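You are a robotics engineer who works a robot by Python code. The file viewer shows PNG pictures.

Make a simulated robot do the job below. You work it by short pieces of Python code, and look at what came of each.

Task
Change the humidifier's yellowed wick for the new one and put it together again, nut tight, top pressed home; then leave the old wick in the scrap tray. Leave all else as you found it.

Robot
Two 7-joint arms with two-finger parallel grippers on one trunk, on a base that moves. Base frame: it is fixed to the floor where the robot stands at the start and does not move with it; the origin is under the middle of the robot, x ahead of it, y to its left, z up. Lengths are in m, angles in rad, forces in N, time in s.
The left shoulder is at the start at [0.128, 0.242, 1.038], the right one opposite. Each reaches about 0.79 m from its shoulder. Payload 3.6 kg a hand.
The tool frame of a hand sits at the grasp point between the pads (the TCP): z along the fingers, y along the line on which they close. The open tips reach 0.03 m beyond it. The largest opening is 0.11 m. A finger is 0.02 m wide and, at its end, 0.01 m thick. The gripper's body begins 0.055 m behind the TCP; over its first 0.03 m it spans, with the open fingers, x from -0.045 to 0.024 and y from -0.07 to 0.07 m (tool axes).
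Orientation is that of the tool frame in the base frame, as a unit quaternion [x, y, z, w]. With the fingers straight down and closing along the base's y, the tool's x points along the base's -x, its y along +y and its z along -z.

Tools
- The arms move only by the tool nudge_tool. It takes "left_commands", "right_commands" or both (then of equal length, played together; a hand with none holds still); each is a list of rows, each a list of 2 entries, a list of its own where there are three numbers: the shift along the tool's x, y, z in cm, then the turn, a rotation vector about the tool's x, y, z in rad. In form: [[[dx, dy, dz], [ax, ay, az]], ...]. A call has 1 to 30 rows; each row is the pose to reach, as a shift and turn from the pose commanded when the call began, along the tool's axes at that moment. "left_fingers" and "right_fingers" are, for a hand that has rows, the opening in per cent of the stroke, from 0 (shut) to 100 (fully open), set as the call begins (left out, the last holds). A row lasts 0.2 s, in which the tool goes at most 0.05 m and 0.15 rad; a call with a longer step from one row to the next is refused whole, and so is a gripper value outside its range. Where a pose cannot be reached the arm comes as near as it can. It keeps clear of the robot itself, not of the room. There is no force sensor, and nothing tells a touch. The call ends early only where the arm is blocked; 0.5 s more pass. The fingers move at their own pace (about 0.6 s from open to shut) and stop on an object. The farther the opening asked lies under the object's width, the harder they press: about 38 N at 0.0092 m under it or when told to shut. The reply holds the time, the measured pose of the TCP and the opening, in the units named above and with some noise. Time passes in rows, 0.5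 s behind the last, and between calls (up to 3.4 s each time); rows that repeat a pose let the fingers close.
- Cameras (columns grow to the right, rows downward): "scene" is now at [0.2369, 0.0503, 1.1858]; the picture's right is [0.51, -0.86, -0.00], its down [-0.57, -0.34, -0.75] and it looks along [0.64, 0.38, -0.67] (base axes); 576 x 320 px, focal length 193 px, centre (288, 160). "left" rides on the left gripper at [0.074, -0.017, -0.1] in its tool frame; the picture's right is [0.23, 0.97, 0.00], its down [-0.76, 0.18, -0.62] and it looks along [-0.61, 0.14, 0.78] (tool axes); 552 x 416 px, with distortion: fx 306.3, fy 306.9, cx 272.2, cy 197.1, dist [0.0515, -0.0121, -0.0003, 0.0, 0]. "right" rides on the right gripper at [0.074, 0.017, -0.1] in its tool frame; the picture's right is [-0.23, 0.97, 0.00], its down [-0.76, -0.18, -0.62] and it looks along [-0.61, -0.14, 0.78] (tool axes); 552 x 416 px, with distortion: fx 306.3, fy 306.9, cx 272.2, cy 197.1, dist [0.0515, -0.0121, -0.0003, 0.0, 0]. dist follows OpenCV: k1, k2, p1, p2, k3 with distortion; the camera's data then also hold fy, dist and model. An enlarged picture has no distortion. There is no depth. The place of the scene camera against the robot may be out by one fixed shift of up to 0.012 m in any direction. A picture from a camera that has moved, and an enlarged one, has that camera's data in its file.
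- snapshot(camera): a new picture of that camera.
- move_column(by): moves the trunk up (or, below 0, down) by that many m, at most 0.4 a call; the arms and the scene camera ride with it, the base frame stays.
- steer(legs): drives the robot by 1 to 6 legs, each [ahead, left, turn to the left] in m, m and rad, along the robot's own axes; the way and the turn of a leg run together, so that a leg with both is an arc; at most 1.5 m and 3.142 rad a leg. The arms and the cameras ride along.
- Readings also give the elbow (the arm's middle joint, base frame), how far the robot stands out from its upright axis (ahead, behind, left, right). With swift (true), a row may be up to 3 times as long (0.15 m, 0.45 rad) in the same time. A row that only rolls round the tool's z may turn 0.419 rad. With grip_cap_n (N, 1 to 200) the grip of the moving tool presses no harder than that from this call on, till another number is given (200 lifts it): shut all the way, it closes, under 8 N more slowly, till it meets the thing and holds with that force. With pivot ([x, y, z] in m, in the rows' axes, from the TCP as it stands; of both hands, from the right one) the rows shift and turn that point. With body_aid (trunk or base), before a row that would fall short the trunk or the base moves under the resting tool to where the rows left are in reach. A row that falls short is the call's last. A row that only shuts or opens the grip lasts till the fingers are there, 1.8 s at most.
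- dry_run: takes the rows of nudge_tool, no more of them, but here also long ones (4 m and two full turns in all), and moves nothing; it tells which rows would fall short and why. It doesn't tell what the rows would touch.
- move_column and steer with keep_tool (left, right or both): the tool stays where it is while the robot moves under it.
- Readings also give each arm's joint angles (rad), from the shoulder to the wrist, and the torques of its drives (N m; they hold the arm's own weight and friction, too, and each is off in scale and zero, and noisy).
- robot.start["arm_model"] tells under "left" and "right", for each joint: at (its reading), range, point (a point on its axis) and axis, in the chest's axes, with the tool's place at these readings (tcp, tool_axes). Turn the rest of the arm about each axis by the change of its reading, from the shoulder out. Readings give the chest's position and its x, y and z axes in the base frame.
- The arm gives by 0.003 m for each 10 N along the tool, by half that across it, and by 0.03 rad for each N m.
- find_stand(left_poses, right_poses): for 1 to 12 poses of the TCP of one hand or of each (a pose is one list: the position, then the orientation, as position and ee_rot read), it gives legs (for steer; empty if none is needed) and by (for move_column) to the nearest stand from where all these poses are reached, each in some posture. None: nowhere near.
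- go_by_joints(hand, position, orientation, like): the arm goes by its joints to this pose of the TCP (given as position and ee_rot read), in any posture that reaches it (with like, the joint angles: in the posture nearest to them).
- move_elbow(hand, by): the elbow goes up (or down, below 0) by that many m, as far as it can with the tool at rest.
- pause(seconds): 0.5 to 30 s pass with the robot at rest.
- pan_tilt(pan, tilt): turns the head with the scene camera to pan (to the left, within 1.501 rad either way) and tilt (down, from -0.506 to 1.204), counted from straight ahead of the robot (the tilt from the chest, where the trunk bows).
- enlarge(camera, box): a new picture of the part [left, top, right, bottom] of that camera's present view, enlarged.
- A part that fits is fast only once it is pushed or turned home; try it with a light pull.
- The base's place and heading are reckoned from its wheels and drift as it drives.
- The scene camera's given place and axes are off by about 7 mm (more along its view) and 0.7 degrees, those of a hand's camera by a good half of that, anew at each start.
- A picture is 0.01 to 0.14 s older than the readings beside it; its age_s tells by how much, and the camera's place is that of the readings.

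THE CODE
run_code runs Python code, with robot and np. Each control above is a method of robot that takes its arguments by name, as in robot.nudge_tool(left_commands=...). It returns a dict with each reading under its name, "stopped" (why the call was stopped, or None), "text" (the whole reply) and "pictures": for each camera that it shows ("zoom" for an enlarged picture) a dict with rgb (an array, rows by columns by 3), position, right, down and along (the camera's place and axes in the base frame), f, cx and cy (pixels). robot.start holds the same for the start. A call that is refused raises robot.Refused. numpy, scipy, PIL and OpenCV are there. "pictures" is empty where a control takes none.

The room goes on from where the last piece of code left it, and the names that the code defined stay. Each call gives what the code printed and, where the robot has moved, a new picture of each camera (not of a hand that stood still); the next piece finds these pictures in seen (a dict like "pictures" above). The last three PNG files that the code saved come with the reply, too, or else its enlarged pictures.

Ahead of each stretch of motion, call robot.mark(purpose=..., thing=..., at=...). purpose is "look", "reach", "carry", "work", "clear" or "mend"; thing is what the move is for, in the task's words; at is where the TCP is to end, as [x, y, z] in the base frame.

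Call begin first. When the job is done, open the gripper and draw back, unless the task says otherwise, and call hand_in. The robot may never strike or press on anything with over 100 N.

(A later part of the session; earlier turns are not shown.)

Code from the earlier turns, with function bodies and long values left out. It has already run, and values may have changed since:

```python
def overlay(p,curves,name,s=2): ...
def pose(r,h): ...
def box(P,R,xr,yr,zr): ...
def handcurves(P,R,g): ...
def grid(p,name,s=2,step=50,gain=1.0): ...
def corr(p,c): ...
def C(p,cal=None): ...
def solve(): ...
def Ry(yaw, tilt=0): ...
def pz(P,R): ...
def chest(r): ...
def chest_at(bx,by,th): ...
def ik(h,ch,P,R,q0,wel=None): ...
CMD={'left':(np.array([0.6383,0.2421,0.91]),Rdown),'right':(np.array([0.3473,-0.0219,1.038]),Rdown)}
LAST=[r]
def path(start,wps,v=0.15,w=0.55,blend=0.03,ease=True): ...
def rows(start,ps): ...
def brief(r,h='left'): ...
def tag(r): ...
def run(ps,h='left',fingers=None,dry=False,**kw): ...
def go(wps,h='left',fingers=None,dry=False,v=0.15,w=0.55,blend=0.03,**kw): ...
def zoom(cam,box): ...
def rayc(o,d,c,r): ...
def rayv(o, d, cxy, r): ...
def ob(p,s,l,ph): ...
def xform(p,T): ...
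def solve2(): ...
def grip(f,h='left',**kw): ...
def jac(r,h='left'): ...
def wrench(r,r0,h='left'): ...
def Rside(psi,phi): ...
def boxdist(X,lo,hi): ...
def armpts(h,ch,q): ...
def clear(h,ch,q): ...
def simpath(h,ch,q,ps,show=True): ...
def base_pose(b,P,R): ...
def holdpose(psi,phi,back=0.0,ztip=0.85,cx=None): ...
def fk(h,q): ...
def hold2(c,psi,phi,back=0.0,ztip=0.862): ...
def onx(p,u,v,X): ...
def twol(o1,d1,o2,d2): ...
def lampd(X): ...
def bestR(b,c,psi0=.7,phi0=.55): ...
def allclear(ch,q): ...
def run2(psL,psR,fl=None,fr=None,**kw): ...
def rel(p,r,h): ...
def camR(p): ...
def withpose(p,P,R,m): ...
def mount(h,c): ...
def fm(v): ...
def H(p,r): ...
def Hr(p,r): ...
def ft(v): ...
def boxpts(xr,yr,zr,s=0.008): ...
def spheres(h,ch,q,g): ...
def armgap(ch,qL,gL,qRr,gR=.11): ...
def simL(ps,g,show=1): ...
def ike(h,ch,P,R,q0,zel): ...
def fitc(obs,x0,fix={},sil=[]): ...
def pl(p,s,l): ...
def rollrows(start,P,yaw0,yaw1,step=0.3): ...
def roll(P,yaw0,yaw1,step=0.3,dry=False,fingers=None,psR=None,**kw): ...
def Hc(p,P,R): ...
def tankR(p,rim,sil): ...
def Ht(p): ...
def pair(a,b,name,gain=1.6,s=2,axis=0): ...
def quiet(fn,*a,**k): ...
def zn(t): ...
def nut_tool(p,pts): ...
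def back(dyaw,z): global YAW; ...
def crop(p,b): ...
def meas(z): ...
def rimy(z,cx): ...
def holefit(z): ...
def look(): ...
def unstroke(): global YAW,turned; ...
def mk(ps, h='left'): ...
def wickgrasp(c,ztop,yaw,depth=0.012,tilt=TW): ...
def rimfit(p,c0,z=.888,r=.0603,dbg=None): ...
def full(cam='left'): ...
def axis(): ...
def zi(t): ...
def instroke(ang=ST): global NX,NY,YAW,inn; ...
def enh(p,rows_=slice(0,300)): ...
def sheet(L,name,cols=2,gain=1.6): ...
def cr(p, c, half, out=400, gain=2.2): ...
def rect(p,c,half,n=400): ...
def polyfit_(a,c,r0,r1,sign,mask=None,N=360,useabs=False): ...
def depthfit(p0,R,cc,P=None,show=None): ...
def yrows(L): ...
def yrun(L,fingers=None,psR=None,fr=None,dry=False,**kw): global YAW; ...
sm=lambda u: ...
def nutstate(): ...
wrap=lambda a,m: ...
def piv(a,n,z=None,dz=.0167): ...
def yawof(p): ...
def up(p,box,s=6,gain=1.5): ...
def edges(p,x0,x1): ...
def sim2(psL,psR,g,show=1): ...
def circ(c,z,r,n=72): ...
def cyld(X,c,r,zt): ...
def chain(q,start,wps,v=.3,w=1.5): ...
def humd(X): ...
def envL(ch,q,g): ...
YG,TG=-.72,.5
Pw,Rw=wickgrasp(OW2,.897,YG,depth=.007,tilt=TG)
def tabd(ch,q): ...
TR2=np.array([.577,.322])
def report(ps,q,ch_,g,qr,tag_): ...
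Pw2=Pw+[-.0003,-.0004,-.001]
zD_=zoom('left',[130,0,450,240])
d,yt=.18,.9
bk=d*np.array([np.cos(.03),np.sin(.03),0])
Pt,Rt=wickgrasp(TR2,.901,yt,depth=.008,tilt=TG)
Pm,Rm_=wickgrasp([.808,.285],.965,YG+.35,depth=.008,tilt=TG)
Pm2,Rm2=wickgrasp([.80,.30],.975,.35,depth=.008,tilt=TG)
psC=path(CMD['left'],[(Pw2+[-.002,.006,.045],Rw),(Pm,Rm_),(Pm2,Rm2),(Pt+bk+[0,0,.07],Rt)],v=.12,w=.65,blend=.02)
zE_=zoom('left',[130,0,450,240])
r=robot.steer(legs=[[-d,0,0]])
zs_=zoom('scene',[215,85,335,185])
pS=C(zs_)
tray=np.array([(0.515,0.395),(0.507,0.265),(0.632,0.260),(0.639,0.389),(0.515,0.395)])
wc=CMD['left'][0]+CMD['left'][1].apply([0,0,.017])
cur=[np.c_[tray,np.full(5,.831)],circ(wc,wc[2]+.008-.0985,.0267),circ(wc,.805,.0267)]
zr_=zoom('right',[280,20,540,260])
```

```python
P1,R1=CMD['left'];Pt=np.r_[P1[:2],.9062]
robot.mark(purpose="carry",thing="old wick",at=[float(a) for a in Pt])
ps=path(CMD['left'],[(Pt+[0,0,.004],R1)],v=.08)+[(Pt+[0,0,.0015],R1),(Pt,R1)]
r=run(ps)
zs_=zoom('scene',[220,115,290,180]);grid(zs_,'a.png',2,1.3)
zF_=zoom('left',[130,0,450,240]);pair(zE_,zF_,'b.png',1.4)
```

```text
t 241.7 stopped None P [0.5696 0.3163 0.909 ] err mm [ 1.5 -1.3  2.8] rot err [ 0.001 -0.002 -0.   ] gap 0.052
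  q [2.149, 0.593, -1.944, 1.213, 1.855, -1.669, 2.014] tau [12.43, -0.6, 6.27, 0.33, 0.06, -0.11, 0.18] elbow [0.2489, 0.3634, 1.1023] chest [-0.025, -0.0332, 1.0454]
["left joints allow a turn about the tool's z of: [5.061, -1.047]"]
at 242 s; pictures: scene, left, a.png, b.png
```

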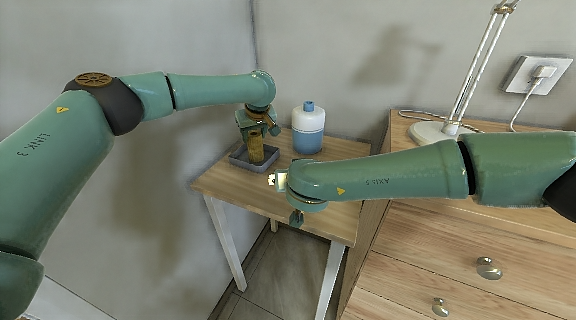

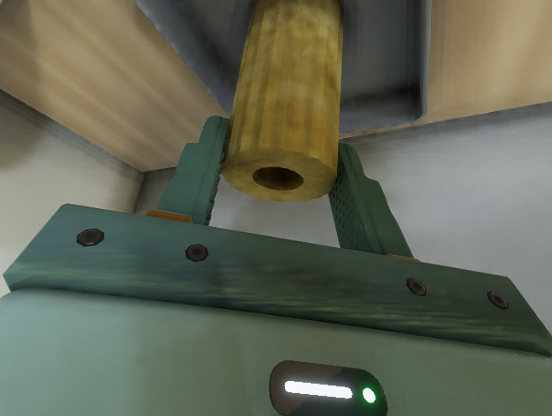

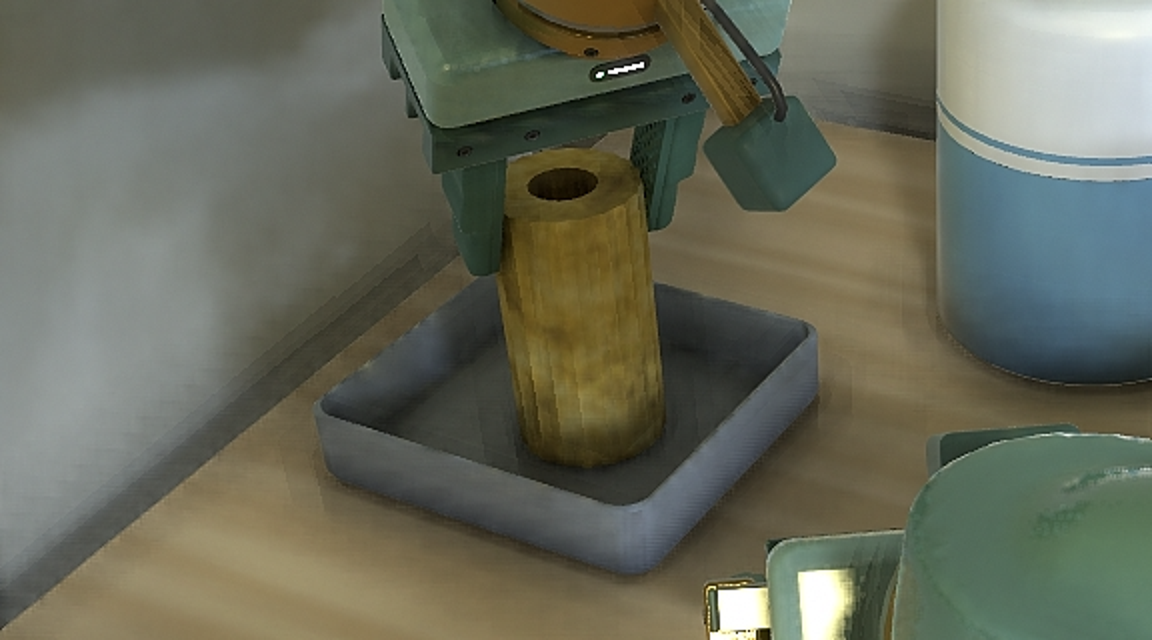

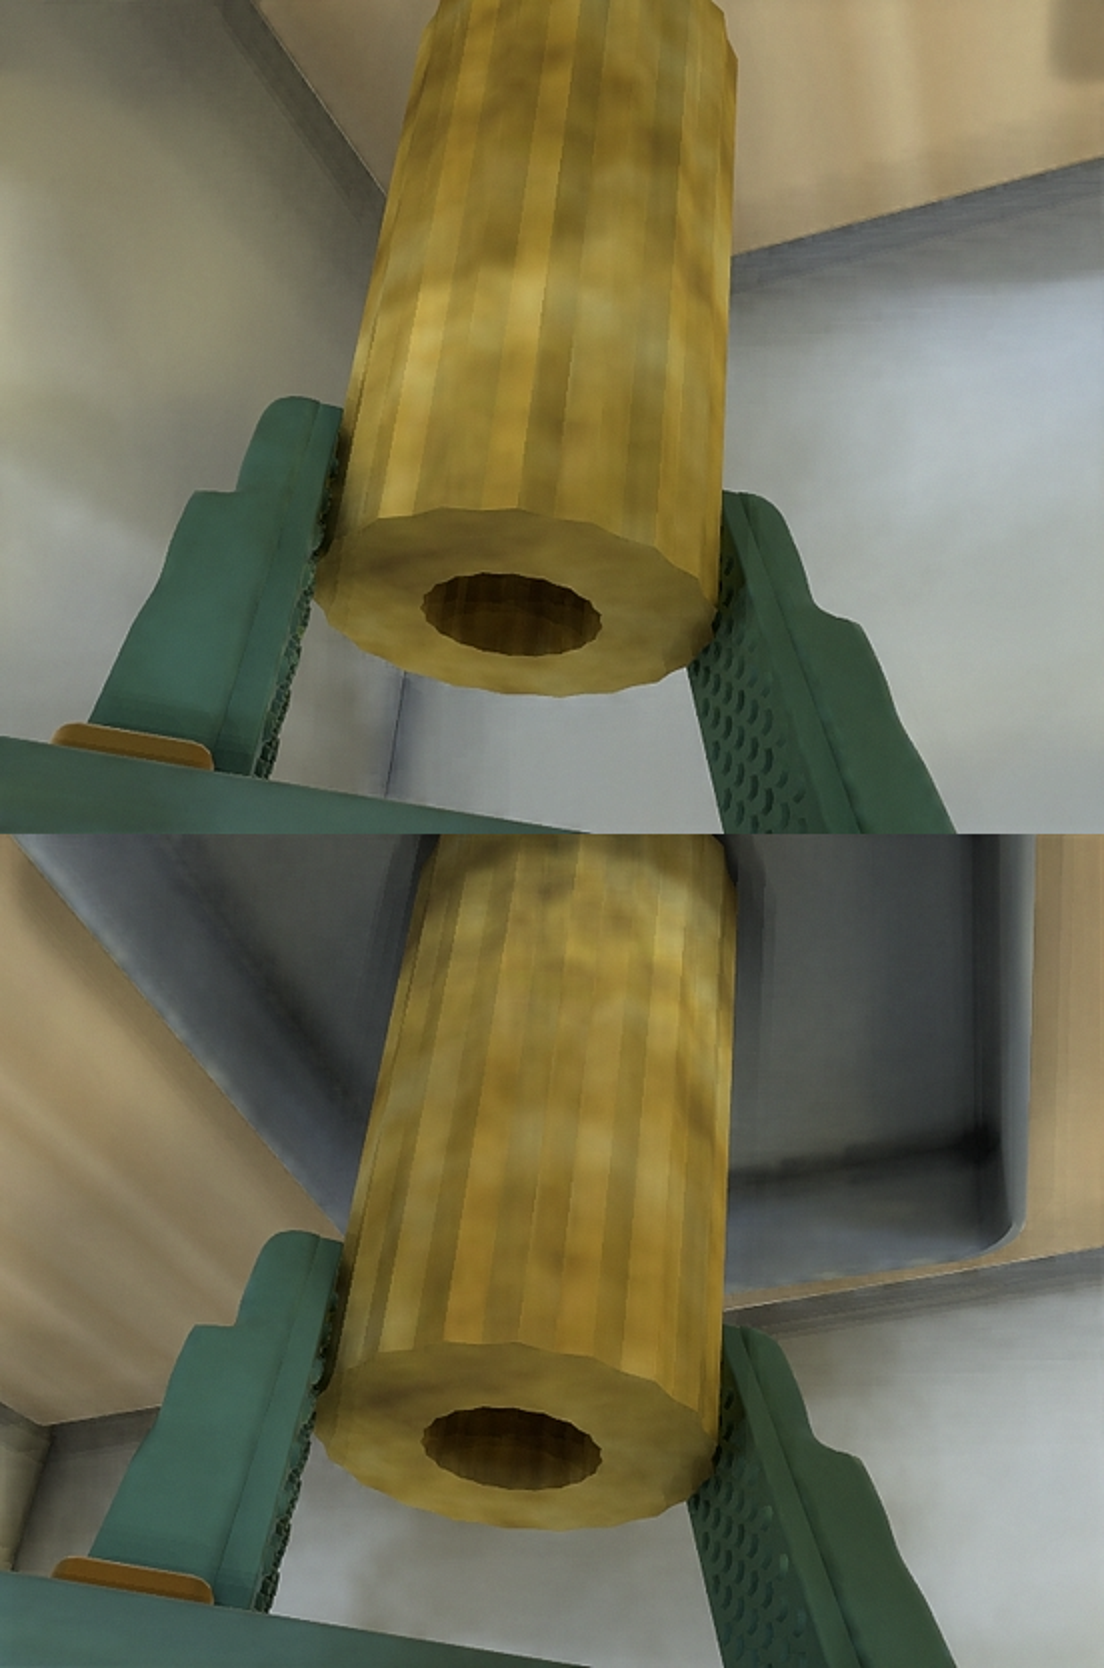

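```python
P1,R1=CMD['left'];Pe=P1+[0,-.035,.125]
ps=[(P1,R1)]*2+path(CMD['left'],[(P1+[0,0,.06],R1),(Pe,R1)],v=.13)
o=simL(ps,.09,0);print('elbow y',max(a[2][1] for a in o),'gap',min(a[3][0] for a in o));assert max(a[2][1] for a in o)<.385
robot.mark(purpose="clear",thing="old wick",at=[float(a) for a in Pe])
r=run(ps,fingers=85)
zs_=zoom('scene',[215,85,345,185]);grid(zs_,'a.png',2,1.2)
zr_=zoom('right',[150,110,320,280]);grid(zr_,'b.png',2,1.4)
zo=zoom('scene',[330,0,576,170]);grid(zo,'c.png',2,1.)
```

```text
elbow y 0.3681643773086045 gap 0.076
t 244.5 stopped None P [0.5696 0.2828 1.0303] err mm [ 1.5  0.2 -0.9] rot err [ 0.006 -0.002 -0.001] gap 0.0938
  q [2.344, 0.464, -1.922, 1.066, 2.114, -1.918, 2.018] tau [15.89, -0.46, 7.53, -1.03, -0.43, -0.25, 0.12] elbow [0.2506, 0.33, 1.1609] chest [-0.0232, -0.0344, 1.0446]
["left joints allow a turn about the tool's z of: [5.236, -1.047]"]
at 245 s; pictures: scene, left, a.png, b.png, c.png
```

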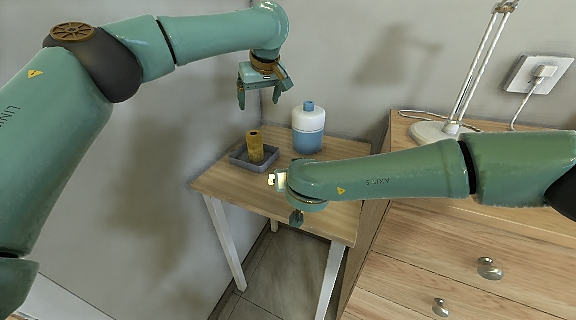

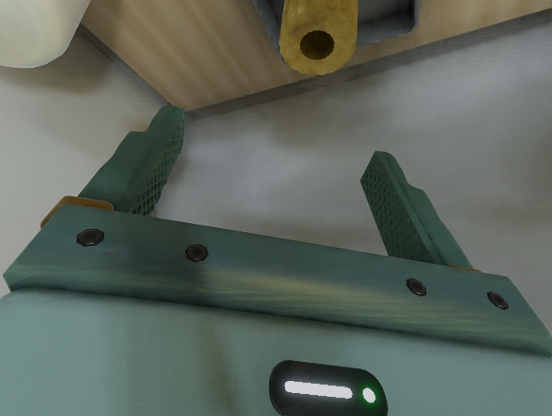

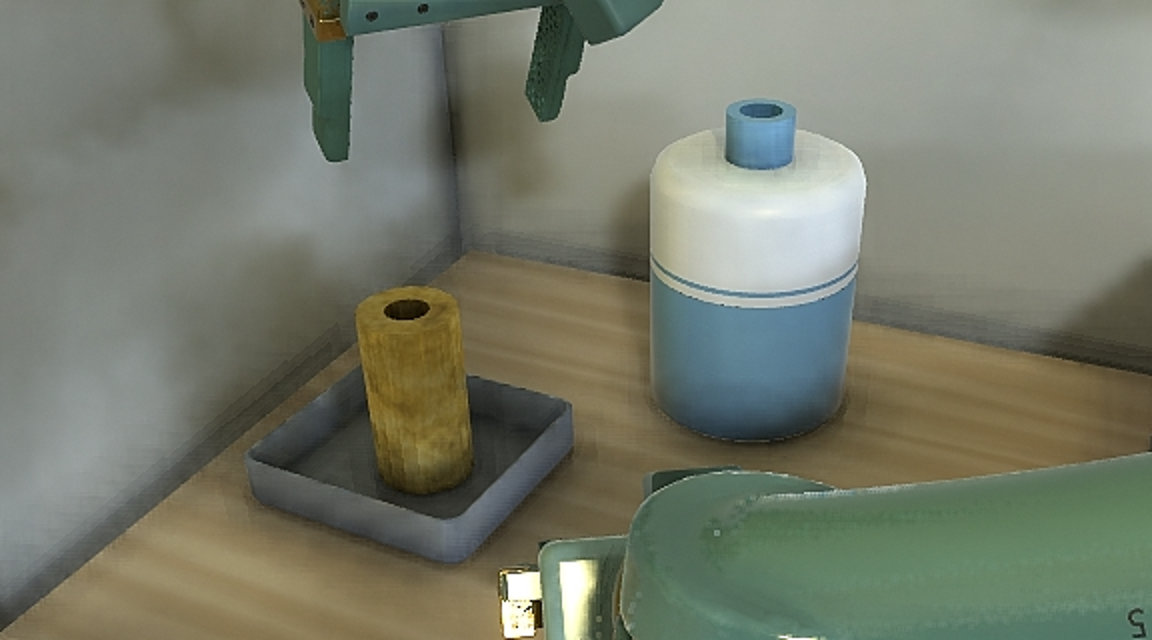

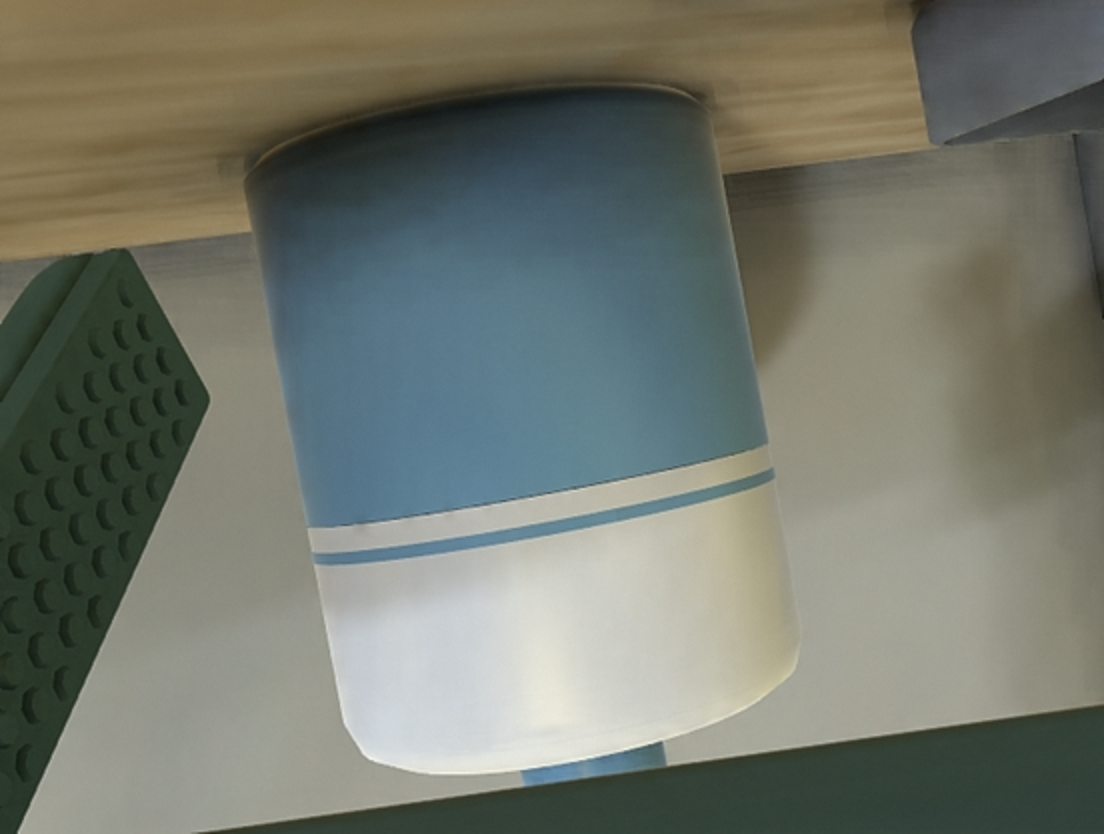

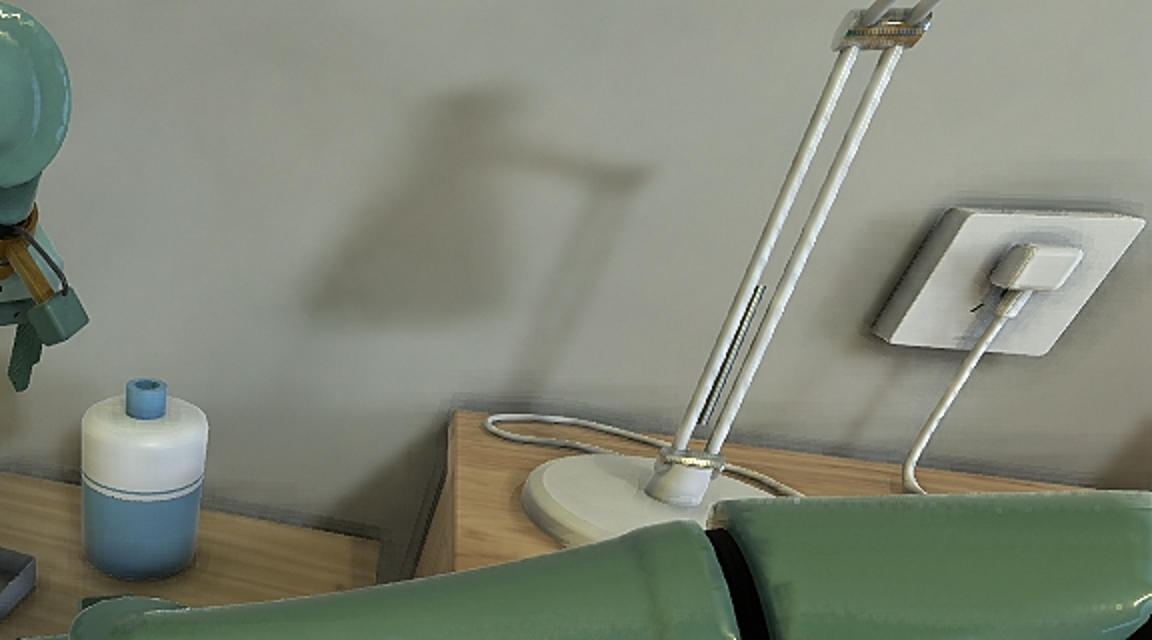

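Request:
hand_in()

```text
Handed in.
```

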